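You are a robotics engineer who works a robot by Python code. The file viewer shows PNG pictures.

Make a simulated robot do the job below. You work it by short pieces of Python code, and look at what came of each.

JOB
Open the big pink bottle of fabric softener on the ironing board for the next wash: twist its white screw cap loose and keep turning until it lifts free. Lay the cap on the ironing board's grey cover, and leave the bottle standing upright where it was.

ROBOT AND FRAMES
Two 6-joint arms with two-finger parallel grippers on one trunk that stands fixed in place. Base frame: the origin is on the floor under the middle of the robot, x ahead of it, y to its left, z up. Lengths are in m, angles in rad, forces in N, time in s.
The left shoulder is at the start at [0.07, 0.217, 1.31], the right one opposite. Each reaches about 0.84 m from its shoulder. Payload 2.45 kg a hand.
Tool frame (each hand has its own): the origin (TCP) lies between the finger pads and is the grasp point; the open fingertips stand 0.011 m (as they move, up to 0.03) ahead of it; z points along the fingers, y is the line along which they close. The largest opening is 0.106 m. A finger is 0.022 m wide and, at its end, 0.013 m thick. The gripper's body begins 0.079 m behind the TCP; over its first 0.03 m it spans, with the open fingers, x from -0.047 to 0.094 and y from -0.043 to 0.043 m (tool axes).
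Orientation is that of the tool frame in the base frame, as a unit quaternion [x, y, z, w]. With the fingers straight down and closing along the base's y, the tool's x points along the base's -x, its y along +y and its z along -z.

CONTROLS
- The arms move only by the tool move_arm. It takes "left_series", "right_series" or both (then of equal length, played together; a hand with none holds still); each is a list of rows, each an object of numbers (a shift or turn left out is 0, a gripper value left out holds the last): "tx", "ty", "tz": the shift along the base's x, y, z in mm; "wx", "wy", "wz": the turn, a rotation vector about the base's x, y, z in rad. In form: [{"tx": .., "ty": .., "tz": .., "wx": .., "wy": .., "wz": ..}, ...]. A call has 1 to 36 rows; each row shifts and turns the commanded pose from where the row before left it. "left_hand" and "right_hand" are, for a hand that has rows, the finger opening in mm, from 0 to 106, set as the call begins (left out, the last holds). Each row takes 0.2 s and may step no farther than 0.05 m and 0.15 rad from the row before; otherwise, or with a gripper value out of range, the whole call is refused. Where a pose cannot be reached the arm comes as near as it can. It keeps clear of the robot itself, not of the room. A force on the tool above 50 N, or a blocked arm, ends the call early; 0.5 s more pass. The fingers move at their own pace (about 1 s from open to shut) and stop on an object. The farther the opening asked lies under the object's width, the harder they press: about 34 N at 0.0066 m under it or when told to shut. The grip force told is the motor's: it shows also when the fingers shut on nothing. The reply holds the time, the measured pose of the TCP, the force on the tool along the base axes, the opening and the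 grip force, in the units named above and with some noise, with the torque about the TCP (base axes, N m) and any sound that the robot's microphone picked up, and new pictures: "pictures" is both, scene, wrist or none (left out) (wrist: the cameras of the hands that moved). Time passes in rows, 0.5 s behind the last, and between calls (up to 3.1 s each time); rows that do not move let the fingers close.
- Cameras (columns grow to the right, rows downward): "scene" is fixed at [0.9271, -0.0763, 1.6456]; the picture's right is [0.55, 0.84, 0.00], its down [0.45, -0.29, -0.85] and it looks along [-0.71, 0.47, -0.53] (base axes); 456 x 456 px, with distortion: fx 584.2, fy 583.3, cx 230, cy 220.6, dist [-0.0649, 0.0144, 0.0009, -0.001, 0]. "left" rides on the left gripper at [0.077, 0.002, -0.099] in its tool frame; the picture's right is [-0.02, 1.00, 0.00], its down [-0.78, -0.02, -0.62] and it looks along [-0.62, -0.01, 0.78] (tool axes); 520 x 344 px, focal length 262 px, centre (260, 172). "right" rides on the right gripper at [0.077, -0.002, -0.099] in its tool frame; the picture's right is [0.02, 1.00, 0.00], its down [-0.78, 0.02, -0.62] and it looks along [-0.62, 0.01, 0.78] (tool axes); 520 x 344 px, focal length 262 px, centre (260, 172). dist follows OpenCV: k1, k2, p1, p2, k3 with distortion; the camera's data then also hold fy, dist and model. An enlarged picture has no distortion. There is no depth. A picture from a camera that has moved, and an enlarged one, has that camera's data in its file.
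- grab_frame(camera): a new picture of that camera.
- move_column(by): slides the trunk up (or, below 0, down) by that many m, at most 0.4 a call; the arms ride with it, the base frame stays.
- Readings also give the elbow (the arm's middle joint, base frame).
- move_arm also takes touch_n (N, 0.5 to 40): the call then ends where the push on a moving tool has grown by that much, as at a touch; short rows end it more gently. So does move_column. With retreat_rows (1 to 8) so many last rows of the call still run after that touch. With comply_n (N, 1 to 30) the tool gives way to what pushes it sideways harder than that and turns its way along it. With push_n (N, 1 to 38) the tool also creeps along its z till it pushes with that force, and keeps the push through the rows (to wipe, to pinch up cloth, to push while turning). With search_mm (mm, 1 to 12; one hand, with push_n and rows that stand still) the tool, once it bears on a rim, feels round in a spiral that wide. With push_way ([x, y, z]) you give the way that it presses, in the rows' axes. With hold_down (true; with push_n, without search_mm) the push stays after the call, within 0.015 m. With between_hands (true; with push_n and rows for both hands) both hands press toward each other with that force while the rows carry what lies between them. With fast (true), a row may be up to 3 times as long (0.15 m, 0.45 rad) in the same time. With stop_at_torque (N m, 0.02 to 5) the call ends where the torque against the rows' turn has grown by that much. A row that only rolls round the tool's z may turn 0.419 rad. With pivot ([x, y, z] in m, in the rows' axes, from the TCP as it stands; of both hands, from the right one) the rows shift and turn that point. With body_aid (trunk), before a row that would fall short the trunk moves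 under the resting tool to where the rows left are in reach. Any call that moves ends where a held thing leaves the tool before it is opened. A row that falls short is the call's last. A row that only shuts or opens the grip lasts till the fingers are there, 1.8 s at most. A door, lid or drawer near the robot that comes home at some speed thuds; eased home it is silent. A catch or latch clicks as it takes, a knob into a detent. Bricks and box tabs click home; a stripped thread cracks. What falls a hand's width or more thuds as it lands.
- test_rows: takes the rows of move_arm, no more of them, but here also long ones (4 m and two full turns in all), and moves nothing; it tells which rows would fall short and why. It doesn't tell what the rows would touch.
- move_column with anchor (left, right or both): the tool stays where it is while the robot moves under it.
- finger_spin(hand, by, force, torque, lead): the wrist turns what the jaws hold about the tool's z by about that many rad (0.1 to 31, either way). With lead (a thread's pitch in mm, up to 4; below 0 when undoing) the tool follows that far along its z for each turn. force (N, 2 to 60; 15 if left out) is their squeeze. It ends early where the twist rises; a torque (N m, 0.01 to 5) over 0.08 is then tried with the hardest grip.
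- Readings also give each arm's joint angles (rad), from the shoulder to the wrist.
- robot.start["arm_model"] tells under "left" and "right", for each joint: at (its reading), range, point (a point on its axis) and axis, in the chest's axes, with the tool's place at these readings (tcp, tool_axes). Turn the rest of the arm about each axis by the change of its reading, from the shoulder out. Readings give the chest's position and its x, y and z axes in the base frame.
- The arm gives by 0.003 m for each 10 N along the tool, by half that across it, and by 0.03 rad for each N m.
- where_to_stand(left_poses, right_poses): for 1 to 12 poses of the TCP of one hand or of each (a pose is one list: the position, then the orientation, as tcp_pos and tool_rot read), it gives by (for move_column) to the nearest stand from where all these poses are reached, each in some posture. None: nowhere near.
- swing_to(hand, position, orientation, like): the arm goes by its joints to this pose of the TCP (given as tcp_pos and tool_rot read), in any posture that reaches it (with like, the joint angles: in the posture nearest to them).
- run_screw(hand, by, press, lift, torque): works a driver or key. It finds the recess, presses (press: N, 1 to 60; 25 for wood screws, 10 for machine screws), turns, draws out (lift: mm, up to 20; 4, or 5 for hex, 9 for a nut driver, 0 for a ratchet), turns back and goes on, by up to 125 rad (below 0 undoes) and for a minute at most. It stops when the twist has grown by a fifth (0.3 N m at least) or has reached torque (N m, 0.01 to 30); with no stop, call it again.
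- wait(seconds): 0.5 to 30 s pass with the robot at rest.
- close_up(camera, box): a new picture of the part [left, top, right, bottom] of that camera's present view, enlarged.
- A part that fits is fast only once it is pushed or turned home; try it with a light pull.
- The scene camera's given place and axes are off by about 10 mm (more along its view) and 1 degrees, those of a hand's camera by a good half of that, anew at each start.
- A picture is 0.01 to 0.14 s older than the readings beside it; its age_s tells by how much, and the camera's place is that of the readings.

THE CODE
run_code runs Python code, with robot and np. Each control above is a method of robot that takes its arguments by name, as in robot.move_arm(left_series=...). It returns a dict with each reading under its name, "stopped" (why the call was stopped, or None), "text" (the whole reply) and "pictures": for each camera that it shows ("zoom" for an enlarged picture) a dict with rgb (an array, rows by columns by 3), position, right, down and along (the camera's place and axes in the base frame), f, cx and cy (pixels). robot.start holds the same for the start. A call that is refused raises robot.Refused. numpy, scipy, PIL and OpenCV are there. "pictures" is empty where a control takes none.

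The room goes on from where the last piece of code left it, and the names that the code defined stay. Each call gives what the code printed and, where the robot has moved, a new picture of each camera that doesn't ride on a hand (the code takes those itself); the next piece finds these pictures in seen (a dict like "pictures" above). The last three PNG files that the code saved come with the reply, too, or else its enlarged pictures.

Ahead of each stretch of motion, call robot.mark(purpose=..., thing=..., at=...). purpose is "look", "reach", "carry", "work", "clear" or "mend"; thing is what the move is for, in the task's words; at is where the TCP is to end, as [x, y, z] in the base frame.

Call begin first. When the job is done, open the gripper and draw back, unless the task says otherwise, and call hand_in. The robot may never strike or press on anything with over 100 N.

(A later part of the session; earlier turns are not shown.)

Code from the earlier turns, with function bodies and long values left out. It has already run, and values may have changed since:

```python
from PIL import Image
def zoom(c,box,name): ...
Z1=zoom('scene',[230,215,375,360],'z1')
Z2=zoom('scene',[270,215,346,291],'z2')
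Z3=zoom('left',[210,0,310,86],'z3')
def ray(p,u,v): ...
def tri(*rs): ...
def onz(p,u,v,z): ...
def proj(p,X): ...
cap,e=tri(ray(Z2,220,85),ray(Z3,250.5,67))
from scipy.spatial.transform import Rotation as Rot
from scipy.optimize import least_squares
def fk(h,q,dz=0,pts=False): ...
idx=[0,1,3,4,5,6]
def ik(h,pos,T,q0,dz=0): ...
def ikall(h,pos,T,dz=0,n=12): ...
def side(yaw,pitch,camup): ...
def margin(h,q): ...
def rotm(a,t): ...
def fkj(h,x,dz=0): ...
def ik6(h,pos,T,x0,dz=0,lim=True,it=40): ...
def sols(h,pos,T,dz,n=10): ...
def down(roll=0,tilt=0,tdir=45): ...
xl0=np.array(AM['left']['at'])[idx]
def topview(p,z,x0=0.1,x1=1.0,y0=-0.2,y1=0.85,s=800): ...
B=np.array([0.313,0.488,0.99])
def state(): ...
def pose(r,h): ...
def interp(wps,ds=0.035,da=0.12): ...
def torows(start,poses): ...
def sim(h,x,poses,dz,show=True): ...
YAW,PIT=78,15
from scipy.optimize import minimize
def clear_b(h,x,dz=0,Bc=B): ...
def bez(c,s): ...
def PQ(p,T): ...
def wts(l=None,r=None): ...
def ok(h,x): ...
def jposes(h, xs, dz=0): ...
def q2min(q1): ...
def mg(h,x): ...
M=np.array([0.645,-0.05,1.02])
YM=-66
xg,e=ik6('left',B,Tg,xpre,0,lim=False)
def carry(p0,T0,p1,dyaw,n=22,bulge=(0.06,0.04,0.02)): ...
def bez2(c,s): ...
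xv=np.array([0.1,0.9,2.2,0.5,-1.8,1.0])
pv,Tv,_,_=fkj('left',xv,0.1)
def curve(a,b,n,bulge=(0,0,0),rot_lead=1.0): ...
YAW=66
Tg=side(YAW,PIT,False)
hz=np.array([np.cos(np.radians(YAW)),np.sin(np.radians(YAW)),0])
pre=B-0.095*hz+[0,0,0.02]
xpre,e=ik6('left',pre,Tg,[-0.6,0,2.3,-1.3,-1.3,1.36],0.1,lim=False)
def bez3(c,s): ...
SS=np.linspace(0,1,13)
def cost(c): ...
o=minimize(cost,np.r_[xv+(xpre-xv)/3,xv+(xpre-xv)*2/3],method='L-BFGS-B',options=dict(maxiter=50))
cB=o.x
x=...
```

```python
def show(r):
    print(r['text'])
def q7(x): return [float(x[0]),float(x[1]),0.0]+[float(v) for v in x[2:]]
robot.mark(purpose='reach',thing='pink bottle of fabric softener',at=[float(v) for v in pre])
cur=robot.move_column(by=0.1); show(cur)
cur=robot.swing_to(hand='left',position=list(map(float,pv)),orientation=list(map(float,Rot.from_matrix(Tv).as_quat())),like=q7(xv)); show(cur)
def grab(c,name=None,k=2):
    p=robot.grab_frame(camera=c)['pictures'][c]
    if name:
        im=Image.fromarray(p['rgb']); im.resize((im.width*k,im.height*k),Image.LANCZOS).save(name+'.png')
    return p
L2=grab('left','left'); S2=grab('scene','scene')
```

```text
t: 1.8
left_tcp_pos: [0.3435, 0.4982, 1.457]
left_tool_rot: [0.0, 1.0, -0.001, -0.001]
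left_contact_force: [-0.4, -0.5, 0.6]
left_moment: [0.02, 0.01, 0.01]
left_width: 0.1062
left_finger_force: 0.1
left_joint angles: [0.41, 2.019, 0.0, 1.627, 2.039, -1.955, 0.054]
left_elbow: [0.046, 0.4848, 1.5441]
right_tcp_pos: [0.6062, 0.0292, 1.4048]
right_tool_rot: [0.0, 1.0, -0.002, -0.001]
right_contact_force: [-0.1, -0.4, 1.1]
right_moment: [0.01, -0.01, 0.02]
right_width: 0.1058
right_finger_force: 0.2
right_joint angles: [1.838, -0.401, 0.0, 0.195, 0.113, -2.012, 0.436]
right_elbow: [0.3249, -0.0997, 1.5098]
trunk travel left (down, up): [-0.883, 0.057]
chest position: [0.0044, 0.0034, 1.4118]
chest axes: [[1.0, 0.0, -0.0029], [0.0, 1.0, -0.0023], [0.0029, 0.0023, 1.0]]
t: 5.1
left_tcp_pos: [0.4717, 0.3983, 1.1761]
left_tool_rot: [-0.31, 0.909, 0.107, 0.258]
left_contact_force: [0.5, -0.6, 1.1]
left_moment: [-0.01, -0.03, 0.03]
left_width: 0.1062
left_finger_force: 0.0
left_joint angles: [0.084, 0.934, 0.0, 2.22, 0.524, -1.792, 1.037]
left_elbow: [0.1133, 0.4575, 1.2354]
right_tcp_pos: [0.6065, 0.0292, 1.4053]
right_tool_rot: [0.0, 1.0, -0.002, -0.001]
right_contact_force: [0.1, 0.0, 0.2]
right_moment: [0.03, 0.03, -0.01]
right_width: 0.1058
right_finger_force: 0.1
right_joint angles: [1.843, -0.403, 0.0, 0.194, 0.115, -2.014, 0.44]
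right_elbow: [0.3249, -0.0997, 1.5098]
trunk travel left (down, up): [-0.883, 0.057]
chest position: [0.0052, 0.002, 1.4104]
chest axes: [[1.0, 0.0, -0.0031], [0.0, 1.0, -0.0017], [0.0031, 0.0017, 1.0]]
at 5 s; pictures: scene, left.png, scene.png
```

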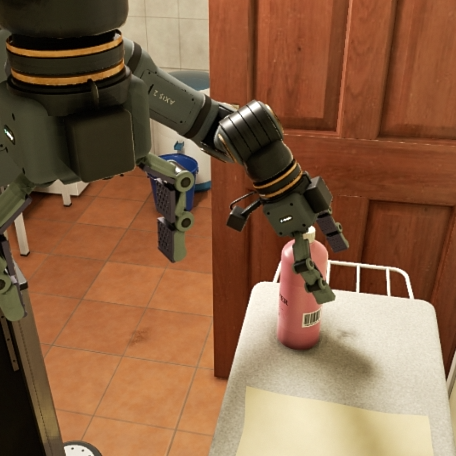

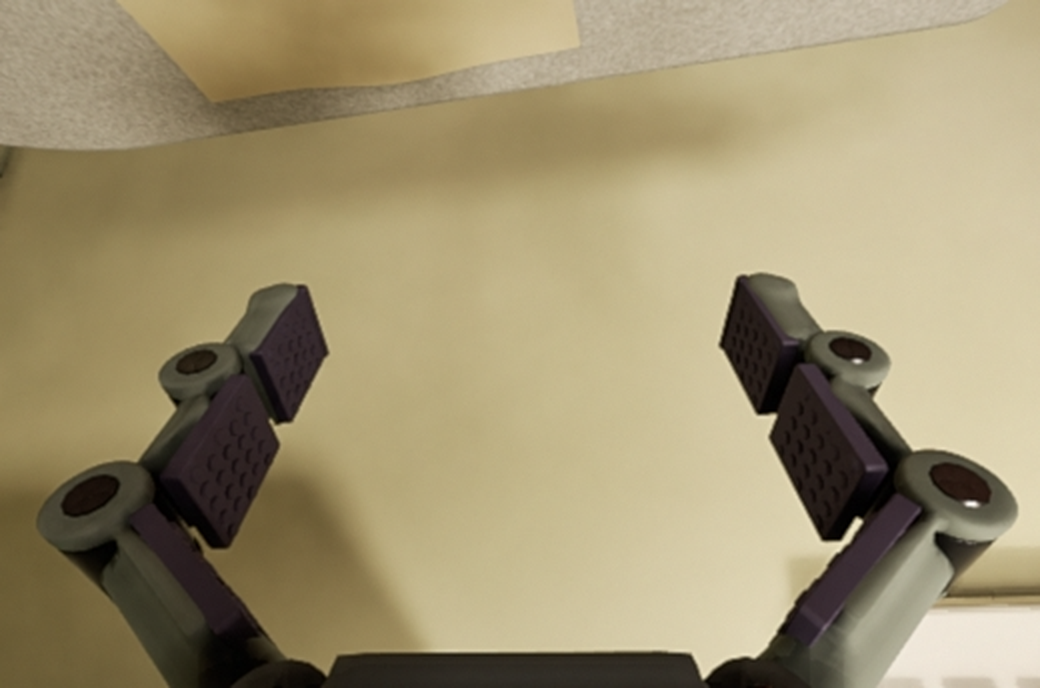

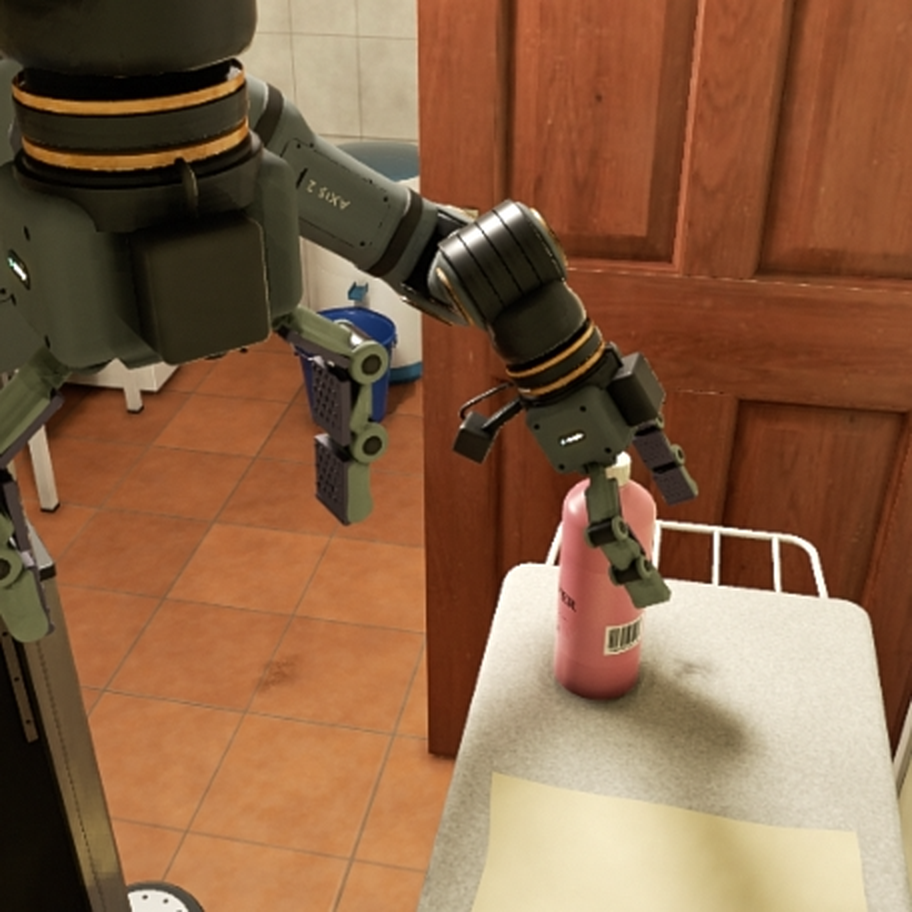

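```python
path=[fkj('left',bez3(cB,s),0.1)[:2] for s in np.linspace(0,1,15)[1:]]
rows=torows(pose(cur,'left'),path)
print(max(np.linalg.norm([r['wx'],r['wy'],r['wz']]) for r in rows))
t=robot.test_rows(left_series=rows)['text']; print(t)
if 'every row' in t:
    cur=robot.move_arm(left_series=rows); show(cur)
    L3=grab('left','left'); S3=grab('scene','scene')
    print(proj(L3,cap),proj(L3,B))
```

```text
0.1290603988333374
every row is in reach
t: 8.6
left_tcp_pos: [0.2729, 0.4008, 1.0103]
left_tool_rot: [-0.43, 0.666, 0.334, 0.51]
left_contact_force: [0.1, 0.5, -1.1]
left_moment: [0.0, 0.02, -0.01]
left_width: 0.1062
left_finger_force: 0.1
left_joint angles: [-0.78, -0.054, 0.0, 2.087, -1.454, -1.082, 1.73]
left_elbow: [-0.1182, 0.2006, 1.1799]
right_tcp_pos: [0.6053, 0.0285, 1.4041]
right_tool_rot: [0.0, 1.0, -0.001, -0.001]
right_contact_force: [-0.5, -0.2, -0.9]
right_moment: [0.03, -0.01, -0.01]
right_width: 0.1058
right_finger_force: 0.1
right_joint angles: [1.841, -0.403, 0.0, 0.194, 0.115, -2.012, 0.44]
right_elbow: [0.3249, -0.0997, 1.5098]
left joints allow a turn about the tool's z of: [4.712, -1.222]
trunk travel left (down, up): [-0.883, 0.057]
chest position: [0.0016, 0.0011, 1.4105]
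chest axes: [[1.0, 0.0, -0.0021], [0.0, 1.0, -0.0009], [0.0021, 0.0009, 1.0]]
[265.1376 221.6654] [259.608   98.2194]
at 9 s; pictures: scene, left.png, scene.png
```

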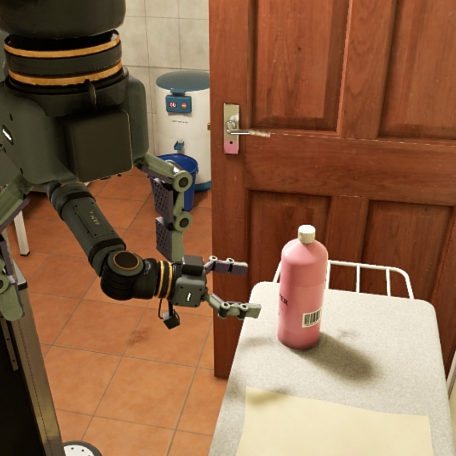

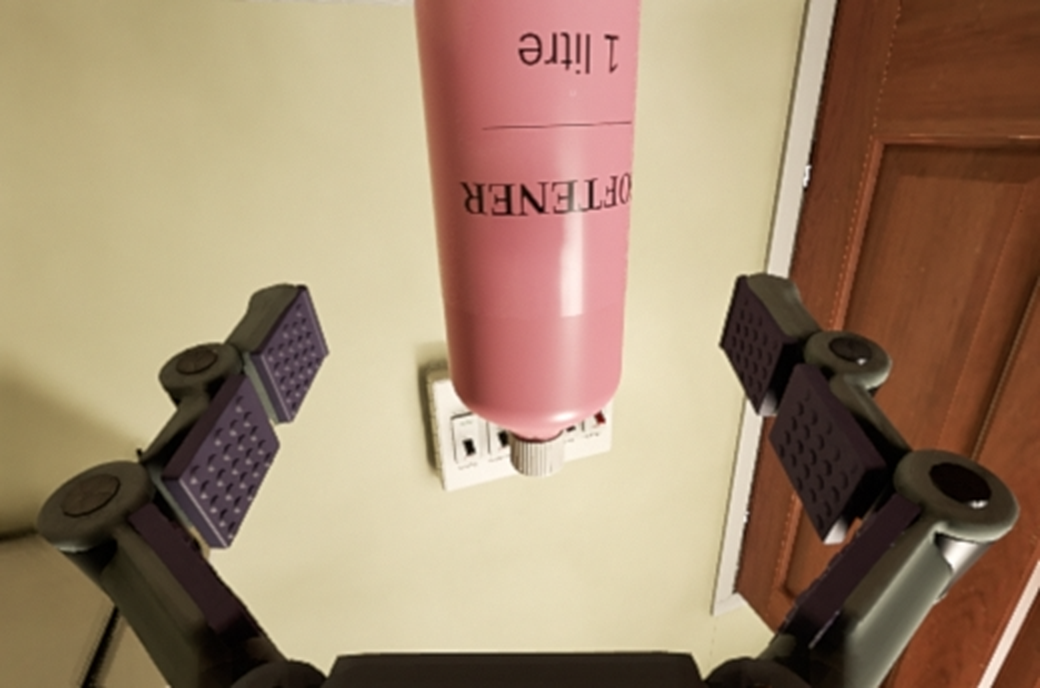

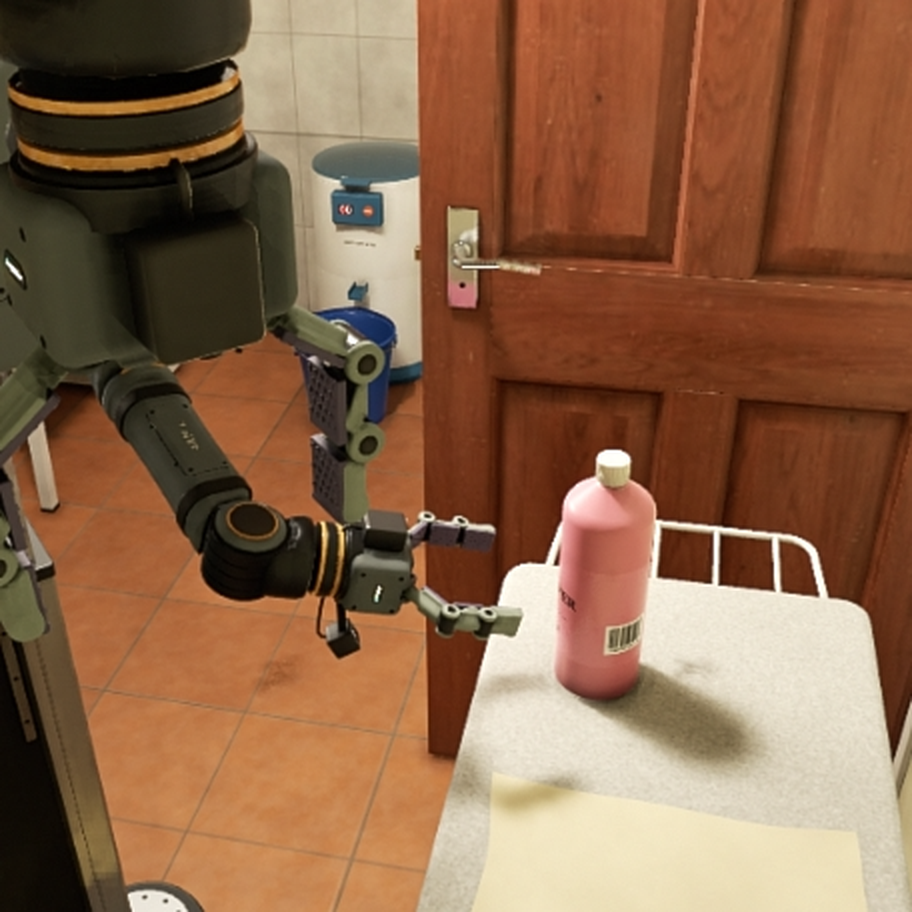

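```python
Zc=zoom('left',[235,190,305,250],'zc')
pl,Tl=pose(cur,'left')
for yy in (-0.053,0.053):
    for xx in (-0.011,0.011): print(yy,xx,2*proj(L3,pl+Tl@[xx,yy,0.011]))
edges=[((416,10),(640,10)),((428,150),(635,150)),((443,300),(627,300)),((450,370),(622,370))]
def f(v):
    c=np.r_[v[:2],0]; out=[]
    for a,b in edges:
        for uv in (a,b):
            o,d=ray(L3,uv[0]/2,uv[1]/2); n=np.array([-d[1],d[0],0]); n/=np.linalg.norm(n)
            out.append(abs((c-o)@n)-v[2])
    return out
for rad in (0.039,0.040,0.041,0.042):
    s=least_squares(lambda v:f(np.r_[v,rad]),[0.313,0.488]); print(rad,s.x,np.round(s.fun,4))
```

```text
zc (344, 520, 3) {'position': array([0.2244, 0.2949, 0.9614]), 'right': array([-0.9107,  0.4123,  0.0267]), 'down': array([-0.1417, -0.3723,  0.9173]), 'along': array([0.3881, 0.8315, 0.3975]), 'f': 1499.5, 'cx': 202.7, 'cy': -103.2, 'age_s': 0.028}
-0.053 -0.011 [329.2892 348.5374]
-0.053 0.011 [307.2097 278.9555]
0.053 -0.011 [720.3187 342.139 ]
0.053 0.011 [739.8419 271.0956]
0.039 [0.3095 0.4928] [ 0.0002 -0.0008  0.0004  0.0002 -0.0002  0.0005 -0.0005  0.    ]
0.04 [0.3117 0.4979] [ 0.0002 -0.0008  0.0004  0.0002 -0.0002  0.0005 -0.0005  0.    ]
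0.041 [0.3139 0.503 ] [ 0.0002 -0.0008  0.0004  0.0002 -0.0002  0.0005 -0.0005  0.    ]
0.042 [0.3161 0.508 ] [ 0.0002 -0.0008  0.0005  0.0003 -0.0002  0.0005 -0.0005  0.    ]
at 9 s; pictures: zc.png
```

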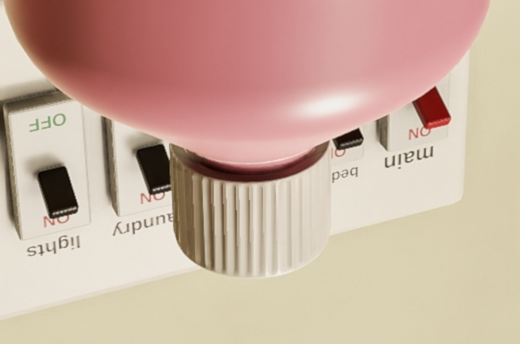

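```python
print(onz(Z3,250.5,67,1.107))
ax=np.array([0.3107,0.4955])
def hitcyl(p,u,v,c,rad):
    o,d=ray(p,u,v); a=d[:2]@d[:2]; b=2*d[:2]@(o[:2]-c); cc=(o[:2]-c)@(o[:2]-c)-rad**2
    t=(-b-np.sqrt(b*b-4*a*cc))/(2*a); return o+t*d
print('cap top',hitcyl(Zc,254,277,ax,0.014),'cap bottom',hitcyl(Zc,252,180,ax,0.014))
print('cap d',157/Zc['f']*((np.r_[ax,1.097]-Zc['position'])@Zc['along']))
print('line',hitcyl(L3,535/2,316/2,ax,0.0395))
# scene camera check on the left fingertips
for yy in (-0.06,0.06): print(2*proj(S3,pl+Tl@[0,yy,0.011]))
print(proj(Z2,np.r_[ax,1.107]),proj(Z1,np.r_[ax,0.866]))
```

```text
[0.3156 0.4953 1.107 ]
cap top [0.3047 0.4828 1.1193] cap bottom [0.3048 0.4828 1.1   ]
cap d 0.026614398139379793
line [0.2948 0.4593 1.0279]
[530.4302 606.9393]
[502.8585 522.5107]
[249.5218  78.7681] [225.9752 370.3927]
at 9 s; pictures: none, as the robot has not moved
```

```python
B=np.array([0.311,0.4945,0.995])
robot.mark(purpose='reach',thing='pink bottle of fabric softener',at=B.tolist())
rows=torows(pose(cur,'left'),curve(pose(cur,'left'),(B,Tg),6,bulge=(-0.001,0,-0.002)))
t=robot.test_rows(left_series=rows)['text']; print(t)
if 'every row' in t:
    cur=robot.move_arm(left_series=rows); print(cur['stopped'],cur['left_tcp_pos'],cur['left_contact_force'])
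    if not cur['stopped'] and np.linalg.norm(cur['left_contact_force'])<4:
        cur=robot.move_arm(left_series=[{}],left_hand=68); show(cur)
    L4=grab('left','left'); Z4=zoom('scene',[210,210,370,370],'z4')
```

```text
every row is in reach
None [0.3109, 0.4935, 0.9965] [0.2, 0.3, 0.5]
t: 11.9
left_tcp_pos: [0.3113, 0.4937, 0.9965]
left_tool_rot: [-0.431, 0.666, 0.332, 0.51]
left_contact_force: [-2.4, 0.0, 1.7]
left_mean force: [-0.87, 0.38, 0.39]
left_moment: [0.02, 0.09, 0.0]
left_width: 0.0778
left_finger_force: 32.8
left_joint angles: [-0.656, 0.415, 0.0, 1.946, -1.049, -1.248, 1.815]
left_elbow: [-0.0723, 0.337, 1.1759]
right_tcp_pos: [0.6056, 0.0287, 1.4056]
right_tool_rot: [0.0, 1.0, -0.002, -0.001]
right_contact_force: [-0.6, 0.4, -0.2]
right_mean force: [0.03, 0.02, 0.11]
right_moment: [-0.03, -0.02, -0.04]
right_width: 0.1058
right_finger_force: 0.0
right_joint angles: [1.841, -0.403, 0.0, 0.194, 0.115, -2.012, 0.438]
right_elbow: [0.3249, -0.0997, 1.5098]
left joints allow a turn about the tool's z of: [4.712, -1.047]
trunk travel left (down, up): [-0.883, 0.057]
chest position: [0.002, 0.0021, 1.4107]
chest axes: [[1.0, 0.0, -0.0018], [0.0, 1.0, -0.0015], [0.0018, 0.0015, 1.0]]
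z4 (456, 456, 3) {'position': array([ 0.9271, -0.0763,  1.6456]), 'right': array([0.5499, 0.8352, 0.    ]), 'down': array([ 0.4459, -0.2935, -0.8456]), 'along': array([-0.7063,  0.465 , -0.5338]), 'f': 1650.5, 'cx': 56.8, 'cy': 30.0, 'age_s': 0.033}
at 12 s; pictures: scene, left.png, z4.png
```

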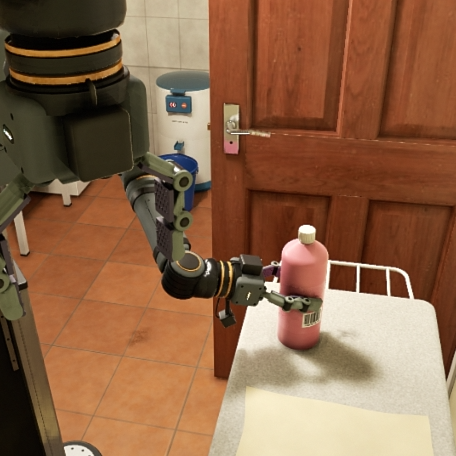

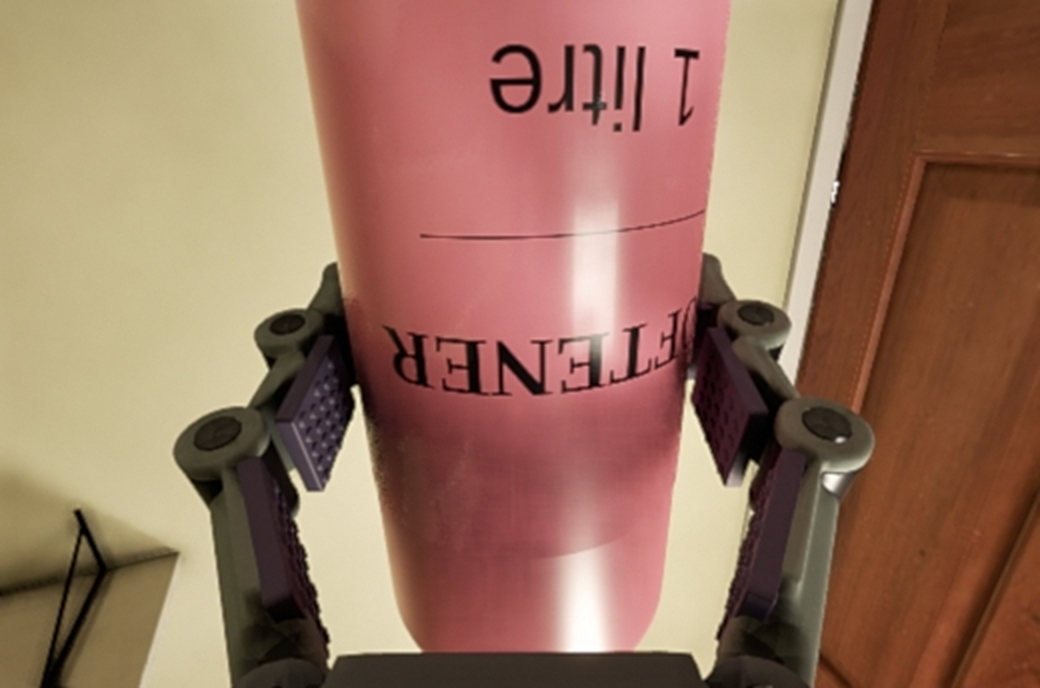

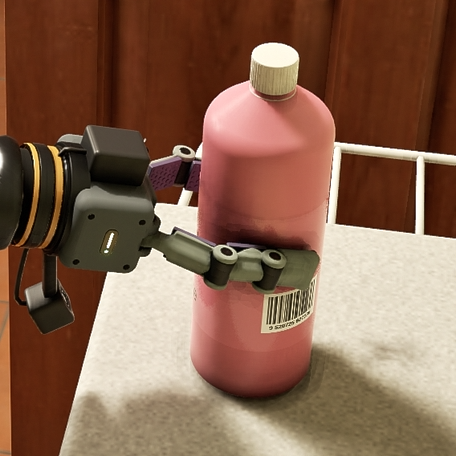

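```python
HOME=pose(cur,'left')
robot.mark(purpose='carry',thing='pink bottle of fabric softener',at=M.tolist())
cur=robot.move_arm(left_series=[dict(tz=8),dict(tz=16),dict(tz=18),dict(tz=10)]); show(cur)
L5=grab('left','left'); Z5=zoom('scene',[210,190,370,350],'z5')
```

```text
t: 13.4
left_tcp_pos: [0.3126, 0.4946, 1.0463]
left_tool_rot: [-0.432, 0.665, 0.332, 0.51]
left_contact_force: [1.9, 0.5, -0.2]
left_moment: [-0.04, 0.03, -0.04]
left_width: 0.0776
left_finger_force: 8.0
left_joint angles: [-0.728, 0.592, 0.0, 2.128, -0.899, -1.405, 1.778]
left_elbow: [-0.0724, 0.3833, 1.2058]
right_tcp_pos: [0.6061, 0.0286, 1.4055]
right_tool_rot: [-0.001, 1.0, -0.001, -0.001]
right_contact_force: [0.4, -0.8, 0.2]
right_moment: [0.02, -0.01, 0.0]
right_width: 0.1058
right_finger_force: 0.0
right_joint angles: [1.841, -0.403, 0.0, 0.194, 0.115, -2.014, 0.438]
right_elbow: [0.3249, -0.0997, 1.5098]
left joints allow a turn about the tool's z of: [4.712, -1.222]
trunk travel left (down, up): [-0.883, 0.057]
chest position: [0.0028, 0.0018, 1.4113]
chest axes: [[1.0, 0.0, -0.0022], [0.0, 1.0, -0.0014], [0.0022, 0.0014, 1.0]]
z5 (456, 456, 3) {'position': array([ 0.9271, -0.0763,  1.6456]), 'right': array([0.5499, 0.8352, 0.    ]), 'down': array([ 0.4459, -0.2935, -0.8456]), 'along': array([-0.7063,  0.465 , -0.5338]), 'f': 1652.3, 'cx': 56.7, 'cy': 87.0, 'age_s': 0.042}
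at 13 s; pictures: scene, left.png, z5.png
```

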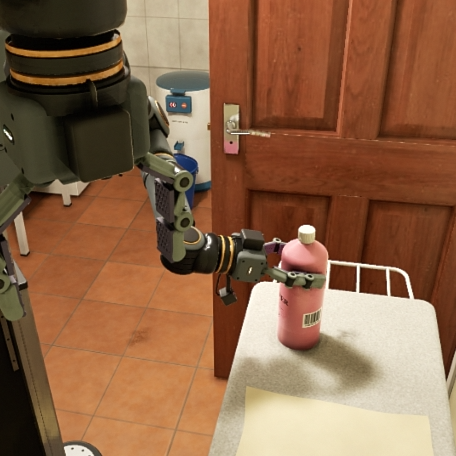

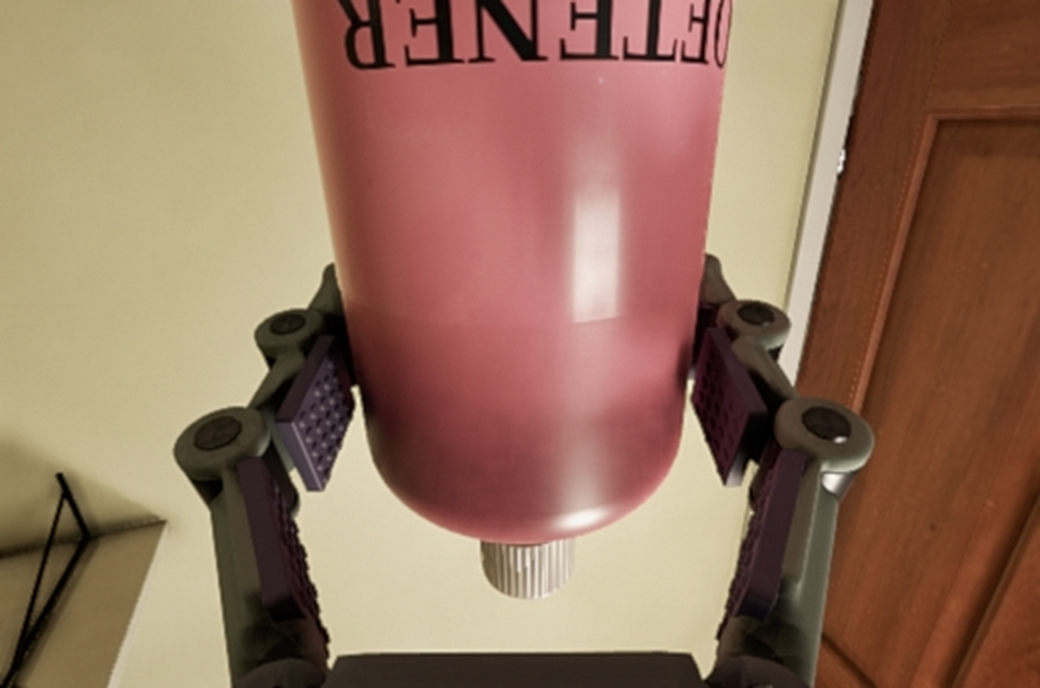

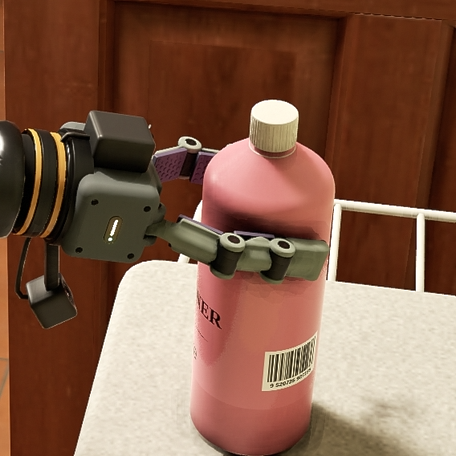

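```python
for k in range(2):
    cur=robot.wait(seconds=0.5); print({k:v for k,v in cur.items() if k.startswith('left') or k in('t','stopped')})
```

```text
{'stopped': None, 't': 13.9, 'left_tcp_pos': [0.3128, 0.4946, 1.0462], 'left_tool_rot': [-0.433, 0.665, 0.331, 0.511], 'left_contact_force': [-1.2, 0.5, 0.2], 'left_mean force': [-0.9, 0.41, -0.04], 'left_moment': [0.01, -0.09, -0.03], 'left_width': 0.0776, 'left_finger_force': 31.3, 'left_joint angles': [-0.728, 0.588, 0.0, 2.128, -0.901, -1.405, 1.777], 'left_elbow': [-0.0731, 0.3814, 1.2045]}
{'stopped': None, 't': 14.4, 'left_tcp_pos': [0.3128, 0.4946, 1.0462], 'left_tool_rot': [-0.433, 0.665, 0.332, 0.51], 'left_contact_force': [-1.1, -0.4, -0.3], 'left_mean force': [-1.03, 0.12, 0.18], 'left_moment': [-0.02, 0.02, -0.02], 'left_width': 0.0776, 'left_finger_force': 31.5, 'left_joint angles': [-0.726, 0.588, 0.0, 2.128, -0.901, -1.405, 1.777], 'left_elbow': [-0.0731, 0.3814, 1.2045]}
at 14 s; pictures: scene
```

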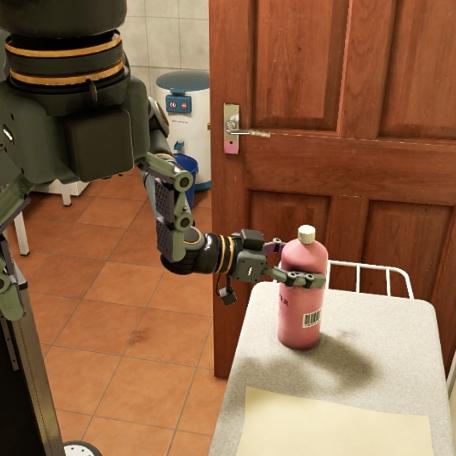

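```python
robot.mark(purpose='mend',thing='pink bottle of fabric softener',at=[0.311,0.4945,0.99])
rows=[{}]+torows(pose(cur,'left'),curve(pose(cur,'left'),(np.array([0.311,0.494,0.99]),Tg),4))
cur=robot.move_arm(left_series=rows,left_hand=94); print(cur['stopped'],cur['left_tcp_pos'],cur['left_contact_force'],cur['left_width'])
def brief(r,h='left'): print(r['t'],r['stopped'],{k[len(h)+1:]:v for k,v in r.items() if k.startswith(h) and 'elbow' not in k and 'allow' not in k})
cur=robot.move_arm(left_series=[{},{}],left_hand=0); brief(cur)
HOME=pose(cur,'left')
L6=grab('left')
robot.mark(purpose='carry',thing='pink bottle of fabric softener',at=M.tolist())
cur=robot.move_arm(left_series=[dict(tz=3),dict(tz=4),dict(tz=5)]); show(cur)
L7=grab('left'); Image.fromarray(np.r_[L6['rgb'],L7['rgb']]).save('cmp.png')
Z5=zoom('scene',[210,200,370,360],'z5')
```

```text
None [0.3121, 0.4937, 0.9906] [-0.1, -0.1, 0.3] 0.0939
17.5 None {'tcp_pos': [0.3121, 0.4939, 0.9901], 'tool_rot': [-0.432, 0.666, 0.33, 0.512], 'contact_force': [-0.5, 2.2, 1.3], 'mean force': [-0.29, 1.17, 0.77], 'moment': [0.02, -0.05, 0.02], 'width': 0.0774, 'finger_force': 33.8, 'joint angles': [-0.653, 0.407, 0.0, 1.927, -1.061, -1.23, 1.829]}
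t: 19.3
left_tcp_pos: [0.3095, 0.4932, 1.0024]
left_tool_rot: [-0.431, 0.666, 0.33, 0.511]
left_contact_force: [0.5, 0.4, -7.5]
left_moment: [0.02, -0.02, -0.01]
left_width: 0.0774
left_finger_force: 33.7
left_joint angles: [-0.675, 0.436, 0.0, 1.977, -1.035, -1.264, 1.812]
left_elbow: [-0.0755, 0.3418, 1.1812]
right_tcp_pos: [0.6054, 0.0292, 1.4052]
right_tool_rot: [0.0, 1.0, -0.002, -0.001]
right_contact_force: [0.4, 0.2, 0.5]
right_moment: [0.02, 0.01, 0.01]
right_width: 0.1058
right_finger_force: 0.1
right_joint angles: [1.841, -0.403, 0.0, 0.194, 0.115, -2.014, 0.438]
right_elbow: [0.3249, -0.0997, 1.5098]
left joints allow a turn about the tool's z of: [4.712, -1.047]
trunk travel left (down, up): [-0.883, 0.057]
chest position: [0.0041, 0.0014, 1.4106]
chest axes: [[1.0, 0.0, -0.0028], [0.0, 1.0, -0.0023], [0.0028, 0.0023, 1.0]]
z5 (456, 456, 3) {'position': array([ 0.9271, -0.0763,  1.6456]), 'right': array([0.5499, 0.8352, 0.    ]), 'down': array([ 0.4459, -0.2935, -0.8456]), 'along': array([-0.7063,  0.465 , -0.5338]), 'f': 1651.4, 'cx': 56.8, 'cy': 58.5, 'age_s': 0.047}
at 19 s; pictures: scene, cmp.png, z5.png
```

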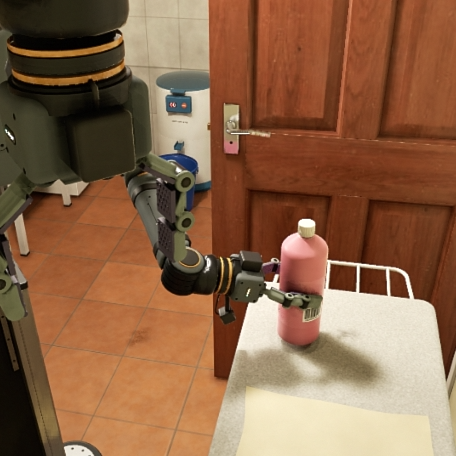

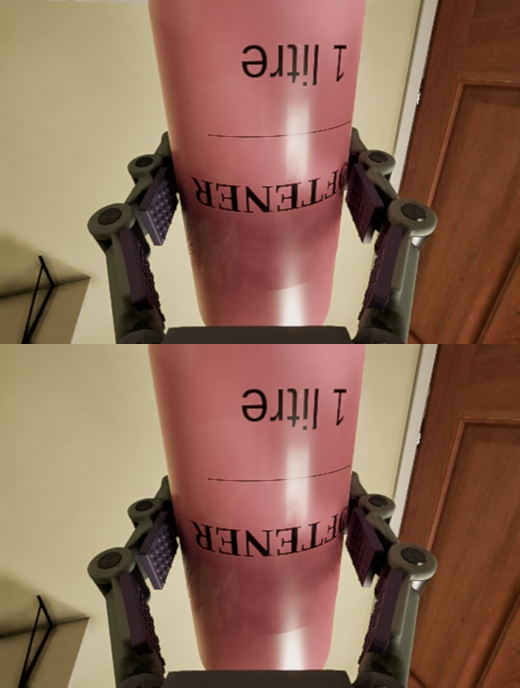

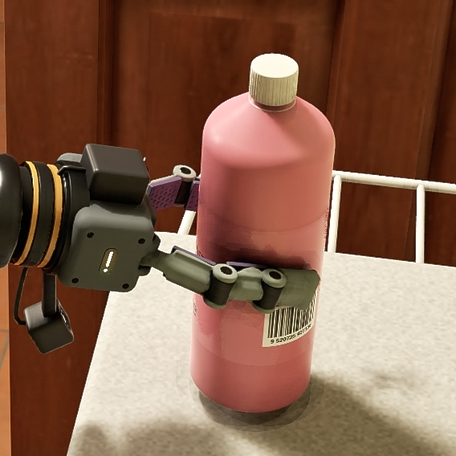

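```python
pl,Tl=pose(cur,'left')
N=30
def carry2(p0,T0,p1,T1,n,bulge):
    rv=Rot.from_matrix(T1@T0.T).as_rotvec(); out=[]
    for s in np.linspace(0,1,n+1)[1:]:
        u=0.5*(3*s*s-2*s**3)+0.5*s
        p=p0+(p1-p0)*u+4*u*(1-u)*np.array([bulge[0],bulge[1],0]); p[2]+=bulge[2]*np.sin(np.pi*s)**0.6 if s<1 else 0
        out.append((p,Rot.from_rotvec(rv*u).as_matrix()@T0))
    return out
TM=rotm(np.array([0,0,1.]),np.radians(YM-YAW))@HOME[1]
pathL=carry2(pl,Tl,M,TM,N,(0.04,0.03,0.05))
xl=np.array(cur['left_joint angles'])[idx]
sim('left',xl,pathL,0.101)
Hov=np.array([M[0],M[1],1.205])
xr=np.array(cur['right_joint angles'])[idx]
xh,e=ik6('right',Hov,down(),[1.2,-0.3,0.7,-0.1,-1.9,0.25],0.101,lim=False); print(xh,mg('right',xh))
off=pose(cur,'right')[0]-fkj('right',xr,0.101)[0]; print(off)
pathR=[]
for s in np.linspace(0,1,N+1)[1:]:
    u=3*s*s-2*s**3; p,T,_,_=fkj('right',xr+(xh-xr)*u,0.101); pathR.append((p+off*(1-u),T))
print(np.round([np.r_[p,T[:,2]] for p,T in pathR[::3]],3))
rowsL=torows((pl,Tl),pathL); rowsR=torows(pose(cur,'right'),pathR)
print(robot.test_rows(left_series=rowsL,right_series=rowsR)['text'])
```

```text
[0.319 0.485 1.016] [ 0.43  0.86 -0.26] [-0.68  0.45  2.02 -1.02 -1.25  1.77] m 0.47 dq 0.04 elb [-0.08  0.35  1.18] 0.0
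[0.329 0.476 1.023] [ 0.48  0.84 -0.26] [-0.68  0.45  2.04 -1.02 -1.21  1.74] m 0.47 dq 0.04 elb [-0.08  0.35  1.18] 0.0
[0.341 0.466 1.028] [ 0.52  0.81 -0.26] [-0.68  0.43  2.06 -1.03 -1.17  1.7 ] m 0.45 dq 0.05 elb [-0.08  0.34  1.18] 0.0
[0.353 0.454 1.033] [ 0.57  0.78 -0.26] [-0.67  0.42  2.08 -1.04 -1.11  1.66] m 0.43 dq 0.06 elb [-0.08  0.34  1.18] 0.0
[0.367 0.441 1.038] [ 0.62  0.74 -0.26] [-0.67  0.4   2.09 -1.05 -1.04  1.62] m 0.42 dq 0.06 elb [-0.08  0.33  1.18] 0.0
[0.381 0.426 1.041] [ 0.67  0.69 -0.26] [-0.66  0.38  2.11 -1.05 -0.97  1.58] m 0.41 dq 0.07 elb [-0.08  0.33  1.17] 0.0
[0.396 0.411 1.045] [ 0.73  0.64 -0.26] [-0.64  0.36  2.11 -1.05 -0.9   1.53] m 0.4 dq 0.08 elb [-0.07  0.32  1.17] 0.0
[0.411 0.394 1.048] [ 0.78  0.58 -0.26] [-0.63  0.34  2.12 -1.03 -0.81  1.47] m 0.4 dq 0.08 elb [-0.07  0.32  1.17] 0.0
[0.427 0.376 1.051] [ 0.82  0.51 -0.26] [-0.61  0.32  2.12 -1.   -0.73  1.4 ] m 0.4 dq 0.08 elb [-0.07  0.31  1.16] 0.0
[0.442 0.357 1.053] [ 0.86  0.43 -0.26] [-0.58  0.3   2.11 -0.96 -0.64  1.31] m 0.4 dq 0.09 elb [-0.06  0.3   1.16] 0.0
[0.458 0.338 1.056] [ 0.9   0.35 -0.26] [-0.56  0.28  2.11 -0.89 -0.56  1.2 ] m 0.41 dq 0.11 elb [-0.06  0.3   1.15] 0.0
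[0.473 0.317 1.058] [ 0.93  0.27 -0.26] [-0.52  0.26  2.09 -0.77 -0.48  1.06] m 0.41 dq 0.14 elb [-0.05  0.29  1.15] 0.0
[0.488 0.296 1.059] [ 0.95  0.18 -0.26] [-0.48  0.24  2.08 -0.61 -0.4   0.86] m 0.39 dq 0.2 elb [-0.04  0.29  1.14] 0.0
[0.503 0.274 1.06 ] [ 0.96  0.09 -0.26] [-0.44  0.22  2.05 -0.37 -0.35  0.59] m 0.37 dq 0.27 elb [-0.03  0.28  1.14] 0.0
[0.517 0.252 1.061] [ 0.97 -0.   -0.26] [-0.39  0.19  2.02 -0.06 -0.32  0.25] m 0.35 dq 0.34 elb [-0.02  0.27  1.13] 0.0
[0.531 0.229 1.062] [ 0.96 -0.1  -0.26] [-0.34  0.17  1.99  0.25 -0.33 -0.1 ] m 0.32 dq 0.35 elb [-0.    0.27  1.12] 0.0
[0.544 0.206 1.062] [ 0.95 -0.19 -0.26] [-0.29  0.14  1.94  0.52 -0.38 -0.4 ] m 0.29 dq 0.3 elb [0.01 0.26 1.12] 0.0
[0.556 0.182 1.062] [ 0.93 -0.28 -0.26] [-0.23  0.11  1.9   0.72 -0.44 -0.63] m 0.27 dq 0.23 elb [0.03 0.25 1.12] 0.0
[0.568 0.159 1.061] [ 0.9  -0.36 -0.26] [-0.17  0.08  1.84  0.85 -0.51 -0.8 ] m 0.24 dq 0.17 elb [0.05 0.24 1.11] 0.0
[0.579 0.136 1.061] [ 0.86 -0.44 -0.26] [-0.1   0.05  1.78  0.95 -0.59 -0.93] m 0.21 dq 0.13 elb [0.07 0.23 1.11] 0.0
[0.589 0.113 1.059] [ 0.82 -0.51 -0.26] [-0.04  0.03  1.71  1.01 -0.66 -1.03] m 0.18 dq 0.1 elb [0.09 0.22 1.11] 0.0
[0.598 0.091 1.058] [ 0.77 -0.58 -0.26] [ 0.03 -0.    1.63  1.06 -0.73 -1.11] m 0.15 dq 0.09 elb [0.11 0.22 1.11] 0.0
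[0.607 0.069 1.056] [ 0.72 -0.64 -0.26] [ 0.09 -0.03  1.55  1.09 -0.8  -1.19] m 0.13 dq 0.08 elb [0.13 0.21 1.12] 0.0
[0.615 0.048 1.054] [ 0.67 -0.7  -0.26] [ 0.16 -0.05  1.46  1.12 -0.85 -1.26] m 0.1 dq 0.09 elb [0.15 0.2  1.12] 0.0
[0.622 0.028 1.051] [ 0.62 -0.74 -0.26] [ 0.23 -0.07  1.37  1.14 -0.9  -1.32] m 0.08 dq 0.09 elb [0.16 0.2  1.13] 0.0
[0.628 0.009 1.048] [ 0.56 -0.78 -0.26] [ 0.29 -0.09  1.27  1.16 -0.94 -1.38] m 0.06 dq 0.1 elb [0.18 0.19 1.14] 0.0
[ 0.633 -0.008  1.044] [ 0.51 -0.82 -0.26] [ 0.36 -0.11  1.16  1.19 -0.98 -1.45] m 0.06 dq 0.11 elb [0.2  0.19 1.14] 0.0
[ 0.638 -0.024  1.039] [ 0.47 -0.84 -0.26] [ 0.43 -0.12  1.05  1.21 -1.   -1.51] m 0.06 dq 0.11 elb [0.22 0.18 1.15] 0.0
[ 0.642 -0.038  1.033] [ 0.43 -0.87 -0.26] [ 0.5  -0.13  0.92  1.24 -1.02 -1.58] m 0.07 dq 0.13 elb [0.24 0.18 1.17] 0.0
[ 0.645 -0.05   1.02 ] [ 0.39 -0.88 -0.26] [ 0.58 -0.14  0.75  1.29 -1.02 -1.69] m 0.1 dq 0.17 elb [0.26 0.18 1.18] 0.0
[ 1.1851 -0.3042  0.7456 -0.1212 -1.9444  0.2389] 0.06273200503009568
[ 0.0036  0.0027 -0.0015]
[[ 0.606  0.029  1.405 -0.002 -0.002 -1.   ]
 [ 0.61   0.027  1.397 -0.001  0.002 -1.   ]
 [ 0.618  0.022  1.38  -0.001  0.007 -1.   ]
 [ 0.627  0.014  1.358 -0.     0.013 -1.   ]
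 [ 0.636  0.004  1.33   0.001  0.017 -1.   ]
 [ 0.643 -0.008  1.3    0.001  0.019 -1.   ]
 [ 0.646 -0.02   1.269  0.001  0.016 -1.   ]
 [ 0.647 -0.032  1.242  0.001  0.011 -1.   ]
 [ 0.647 -0.042  1.221  0.001  0.006 -1.   ]
 [ 0.645 -0.049  1.208  0.     0.001 -1.   ]]
every row is in reach
at 19 s; pictures: scene
```

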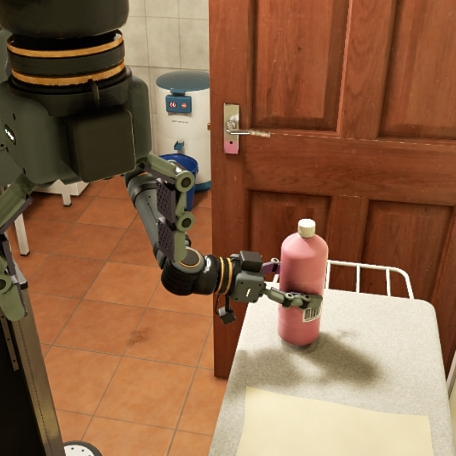

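```python
def carry2(p0,T0,p1,T1,n,bulge,e0=0.6,e1=1.6):
    rv=Rot.from_matrix(T1@T0.T).as_rotvec(); out=[]
    for s in np.linspace(0,1,n+1)[1:]:
        u=0.5*(3*s*s-2*s**3)+0.5*s
        p=p0+(p1-p0)*u+4*u*(1-u)*np.array([bulge[0],bulge[1],0]); p[2]+=bulge[2]*max(np.sin(np.pi*s),0)**(e0 if s<.5 else e1)
        out.append((p,Rot.from_rotvec(rv*u).as_matrix()@T0))
    return out
N=28
pathL=carry2(pl,Tl,M,TM,N,(0.05,0.035,0.05))
Hov=np.array([M[0],M[1],1.21])
xh,e=ik6('right',Hov,down(),xh,0.101,lim=False)
pathR=[]
for s in np.linspace(0,1,N+1)[1:]:
    u=0.5*(3*s*s-2*s**3)+0.5*s; p,T,_,_=fkj('right',xr+(xh-xr)*u,0.101); pathR.append((p+off*(1-u),T))
print([ (round(np.linalg.norm((a[0]-b[0])[:2]),3),round(b[0][2]-0.03-a[0][2]-0.125,3)) for a,b in zip(pathL[-8:],pathR[-8:])])
rowsL=torows((pl,Tl),pathL); rowsR=torows(pose(cur,'right'),pathR)
t=robot.test_rows(left_series=rowsL,right_series=rowsR)['text']; print(t)
if 'every row' in t:
    robot.mark(purpose='carry',thing='pink bottle of fabric softener',at=M.tolist())
    cur=robot.move_arm(left_series=rowsL,right_series=rowsR,right_hand=46); show(cur)
    L8=grab('left','left'); R8=grab('right','right'); S8=grab('scene','scene')
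```

```text
[(np.float64(0.119), np.float64(0.052)), (np.float64(0.098), np.float64(0.049)), (np.float64(0.078), np.float64(0.046)), (np.float64(0.059), np.float64(0.044)), (np.float64(0.041), np.float64(0.042)), (np.float64(0.026), np.float64(0.04)), (np.float64(0.012), np.float64(0.038)), (np.float64(0.0), np.float64(0.035))]
every row is in reach
t: 26.3
left_tcp_pos: [0.6465, -0.0497, 1.0199]
left_tool_rot: [0.43, 0.665, -0.335, 0.51]
left_contact_force: [-0.1, -0.1, -8.0]
left_moment: [0.01, 0.01, 0.01]
left_width: 0.0774
left_finger_force: 33.1
left_joint angles: [0.546, -0.14, 0.0, 0.806, 1.272, -1.023, -1.662]
left_elbow: [0.2472, 0.1736, 1.1757]
right_tcp_pos: [0.6427, -0.0537, 1.2103]
right_tool_rot: [0.0, 1.0, 0.001, -0.001]
right_contact_force: [0.0, 0.9, -0.3]
right_moment: [-0.04, -0.01, 0.0]
right_width: 0.0454
right_finger_force: 0.0
right_joint angles: [1.141, -0.309, 0.0, 0.853, -0.138, -2.005, 0.222]
right_elbow: [0.3422, -0.1284, 1.3231]
left joints allow a turn about the tool's z of: [1.222, -4.538]
right joints allow a turn about the tool's z of: [2.793, -3.142]
trunk travel left (down, up): [-0.883, 0.057]
chest position: [0.0071, 0.0013, 1.4116]
chest axes: [[1.0, 0.0, -0.0049], [0.0, 1.0, -0.0002], [0.0049, 0.0002, 1.0]]
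at 26 s; pictures: scene, left.png, right.png, scene.png
```

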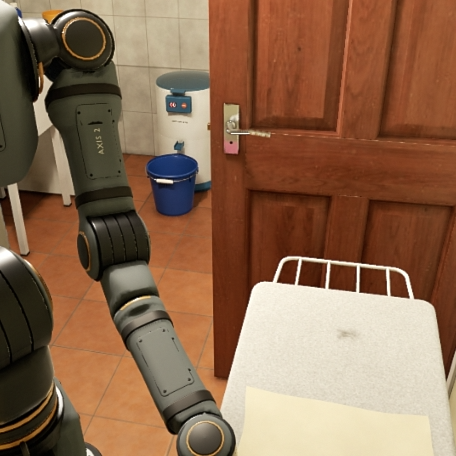

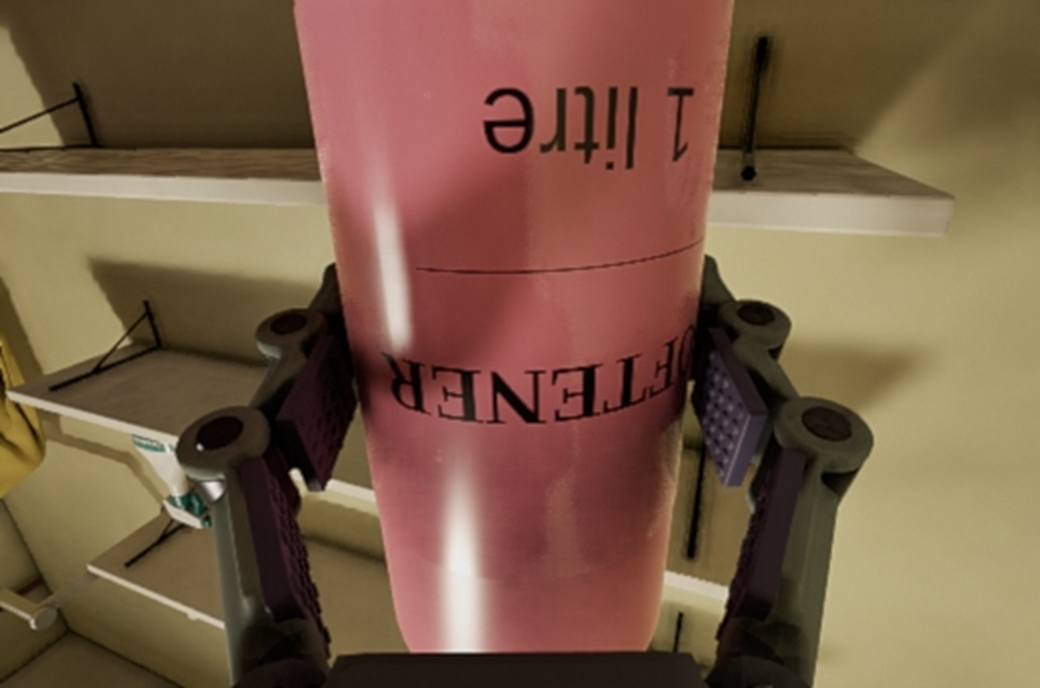

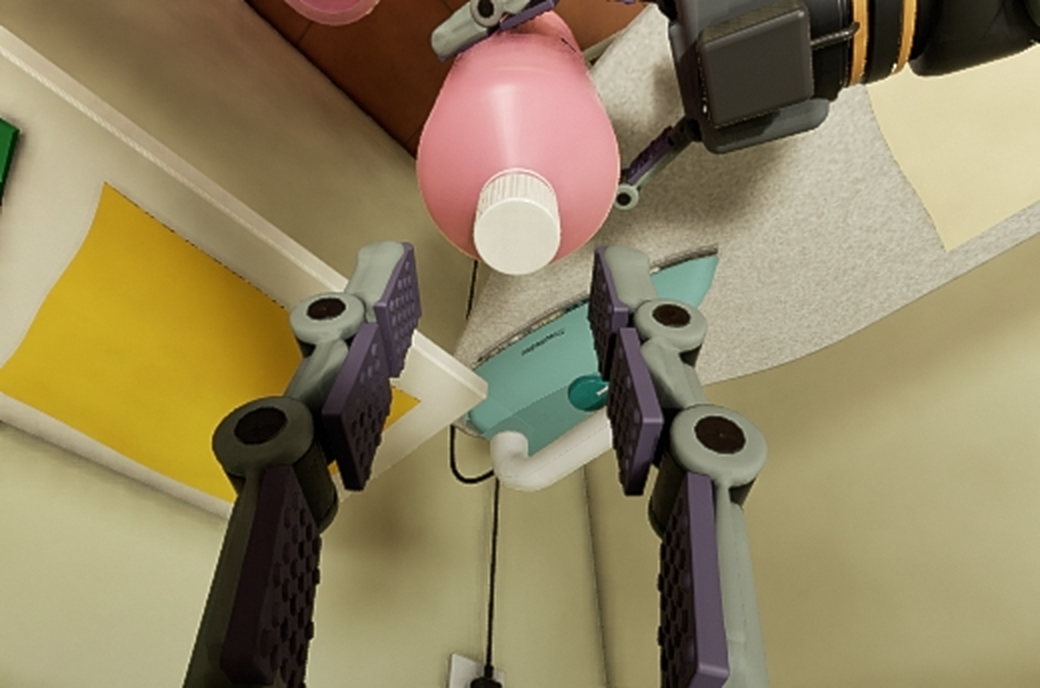

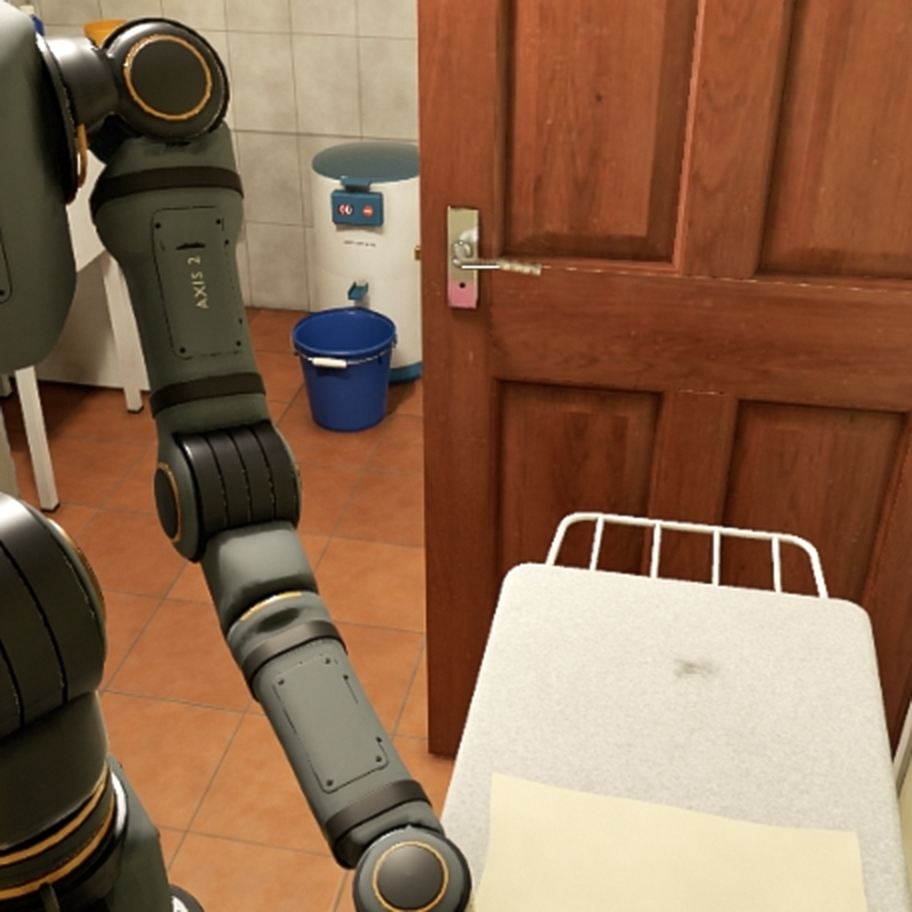

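```python
Zr=zoom('right',[180,75,340,181],'zr')
Zr2=zoom('right',[220,80,300,145],'zr2')
pr,Tr=pose(cur,'right')
print('cam in tool',Tr.T@(Zr['position']-pr))
for zt in (0.02,0.025,0.03):
    print(zt,[np.round(proj(Zr,pr+Tr@[xx,yy,zt]),1) for yy in (-0.0227,0.0227) for xx in (0.011,-0.011)])
print('expected cap',proj(Zr2,[0.6465,-0.0497,1.145]))
```

```text
zr (344, 520, 3) {'position': array([ 0.5656, -0.0571,  1.3088]), 'right': array([-0.0253,  0.9997,  0.0042]), 'down': array([0.7842, 0.0172, 0.6202]), 'along': array([ 0.62  ,  0.0189, -0.7844]), 'f': 848.8, 'cx': 260.0, 'cy': 314.8, 'age_s': 0.013}
zr2 (344, 520, 3) {'position': array([ 0.5656, -0.0571,  1.3088]), 'right': array([-0.0253,  0.9997,  0.0042]), 'down': array([0.7842, 0.0172, 0.6202]), 'along': array([ 0.62  ,  0.0189, -0.7844]), 'f': 1384.2, 'cx': 260.0, 'cy': 486.9, 'age_s': 0.013}
cam in tool [ 0.0773 -0.0032 -0.0984]
0.02 [array([123.9, 174.8]), array([133.3, 287.1]), array([411.4, 180.9]), array([394.2, 292. ])]
0.025 [array([127.7, 159.6]), array([136.5, 270.3]), array([407. , 165.6]), array([390.7, 275.2])]
0.03 [array([131.3, 145.2]), array([139.6, 254.4]), array([402.9, 151.1]), array([387.4, 259.3])]
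expected cap [296.103  192.5376]
at 26 s; pictures: zr.png, zr2.png
```

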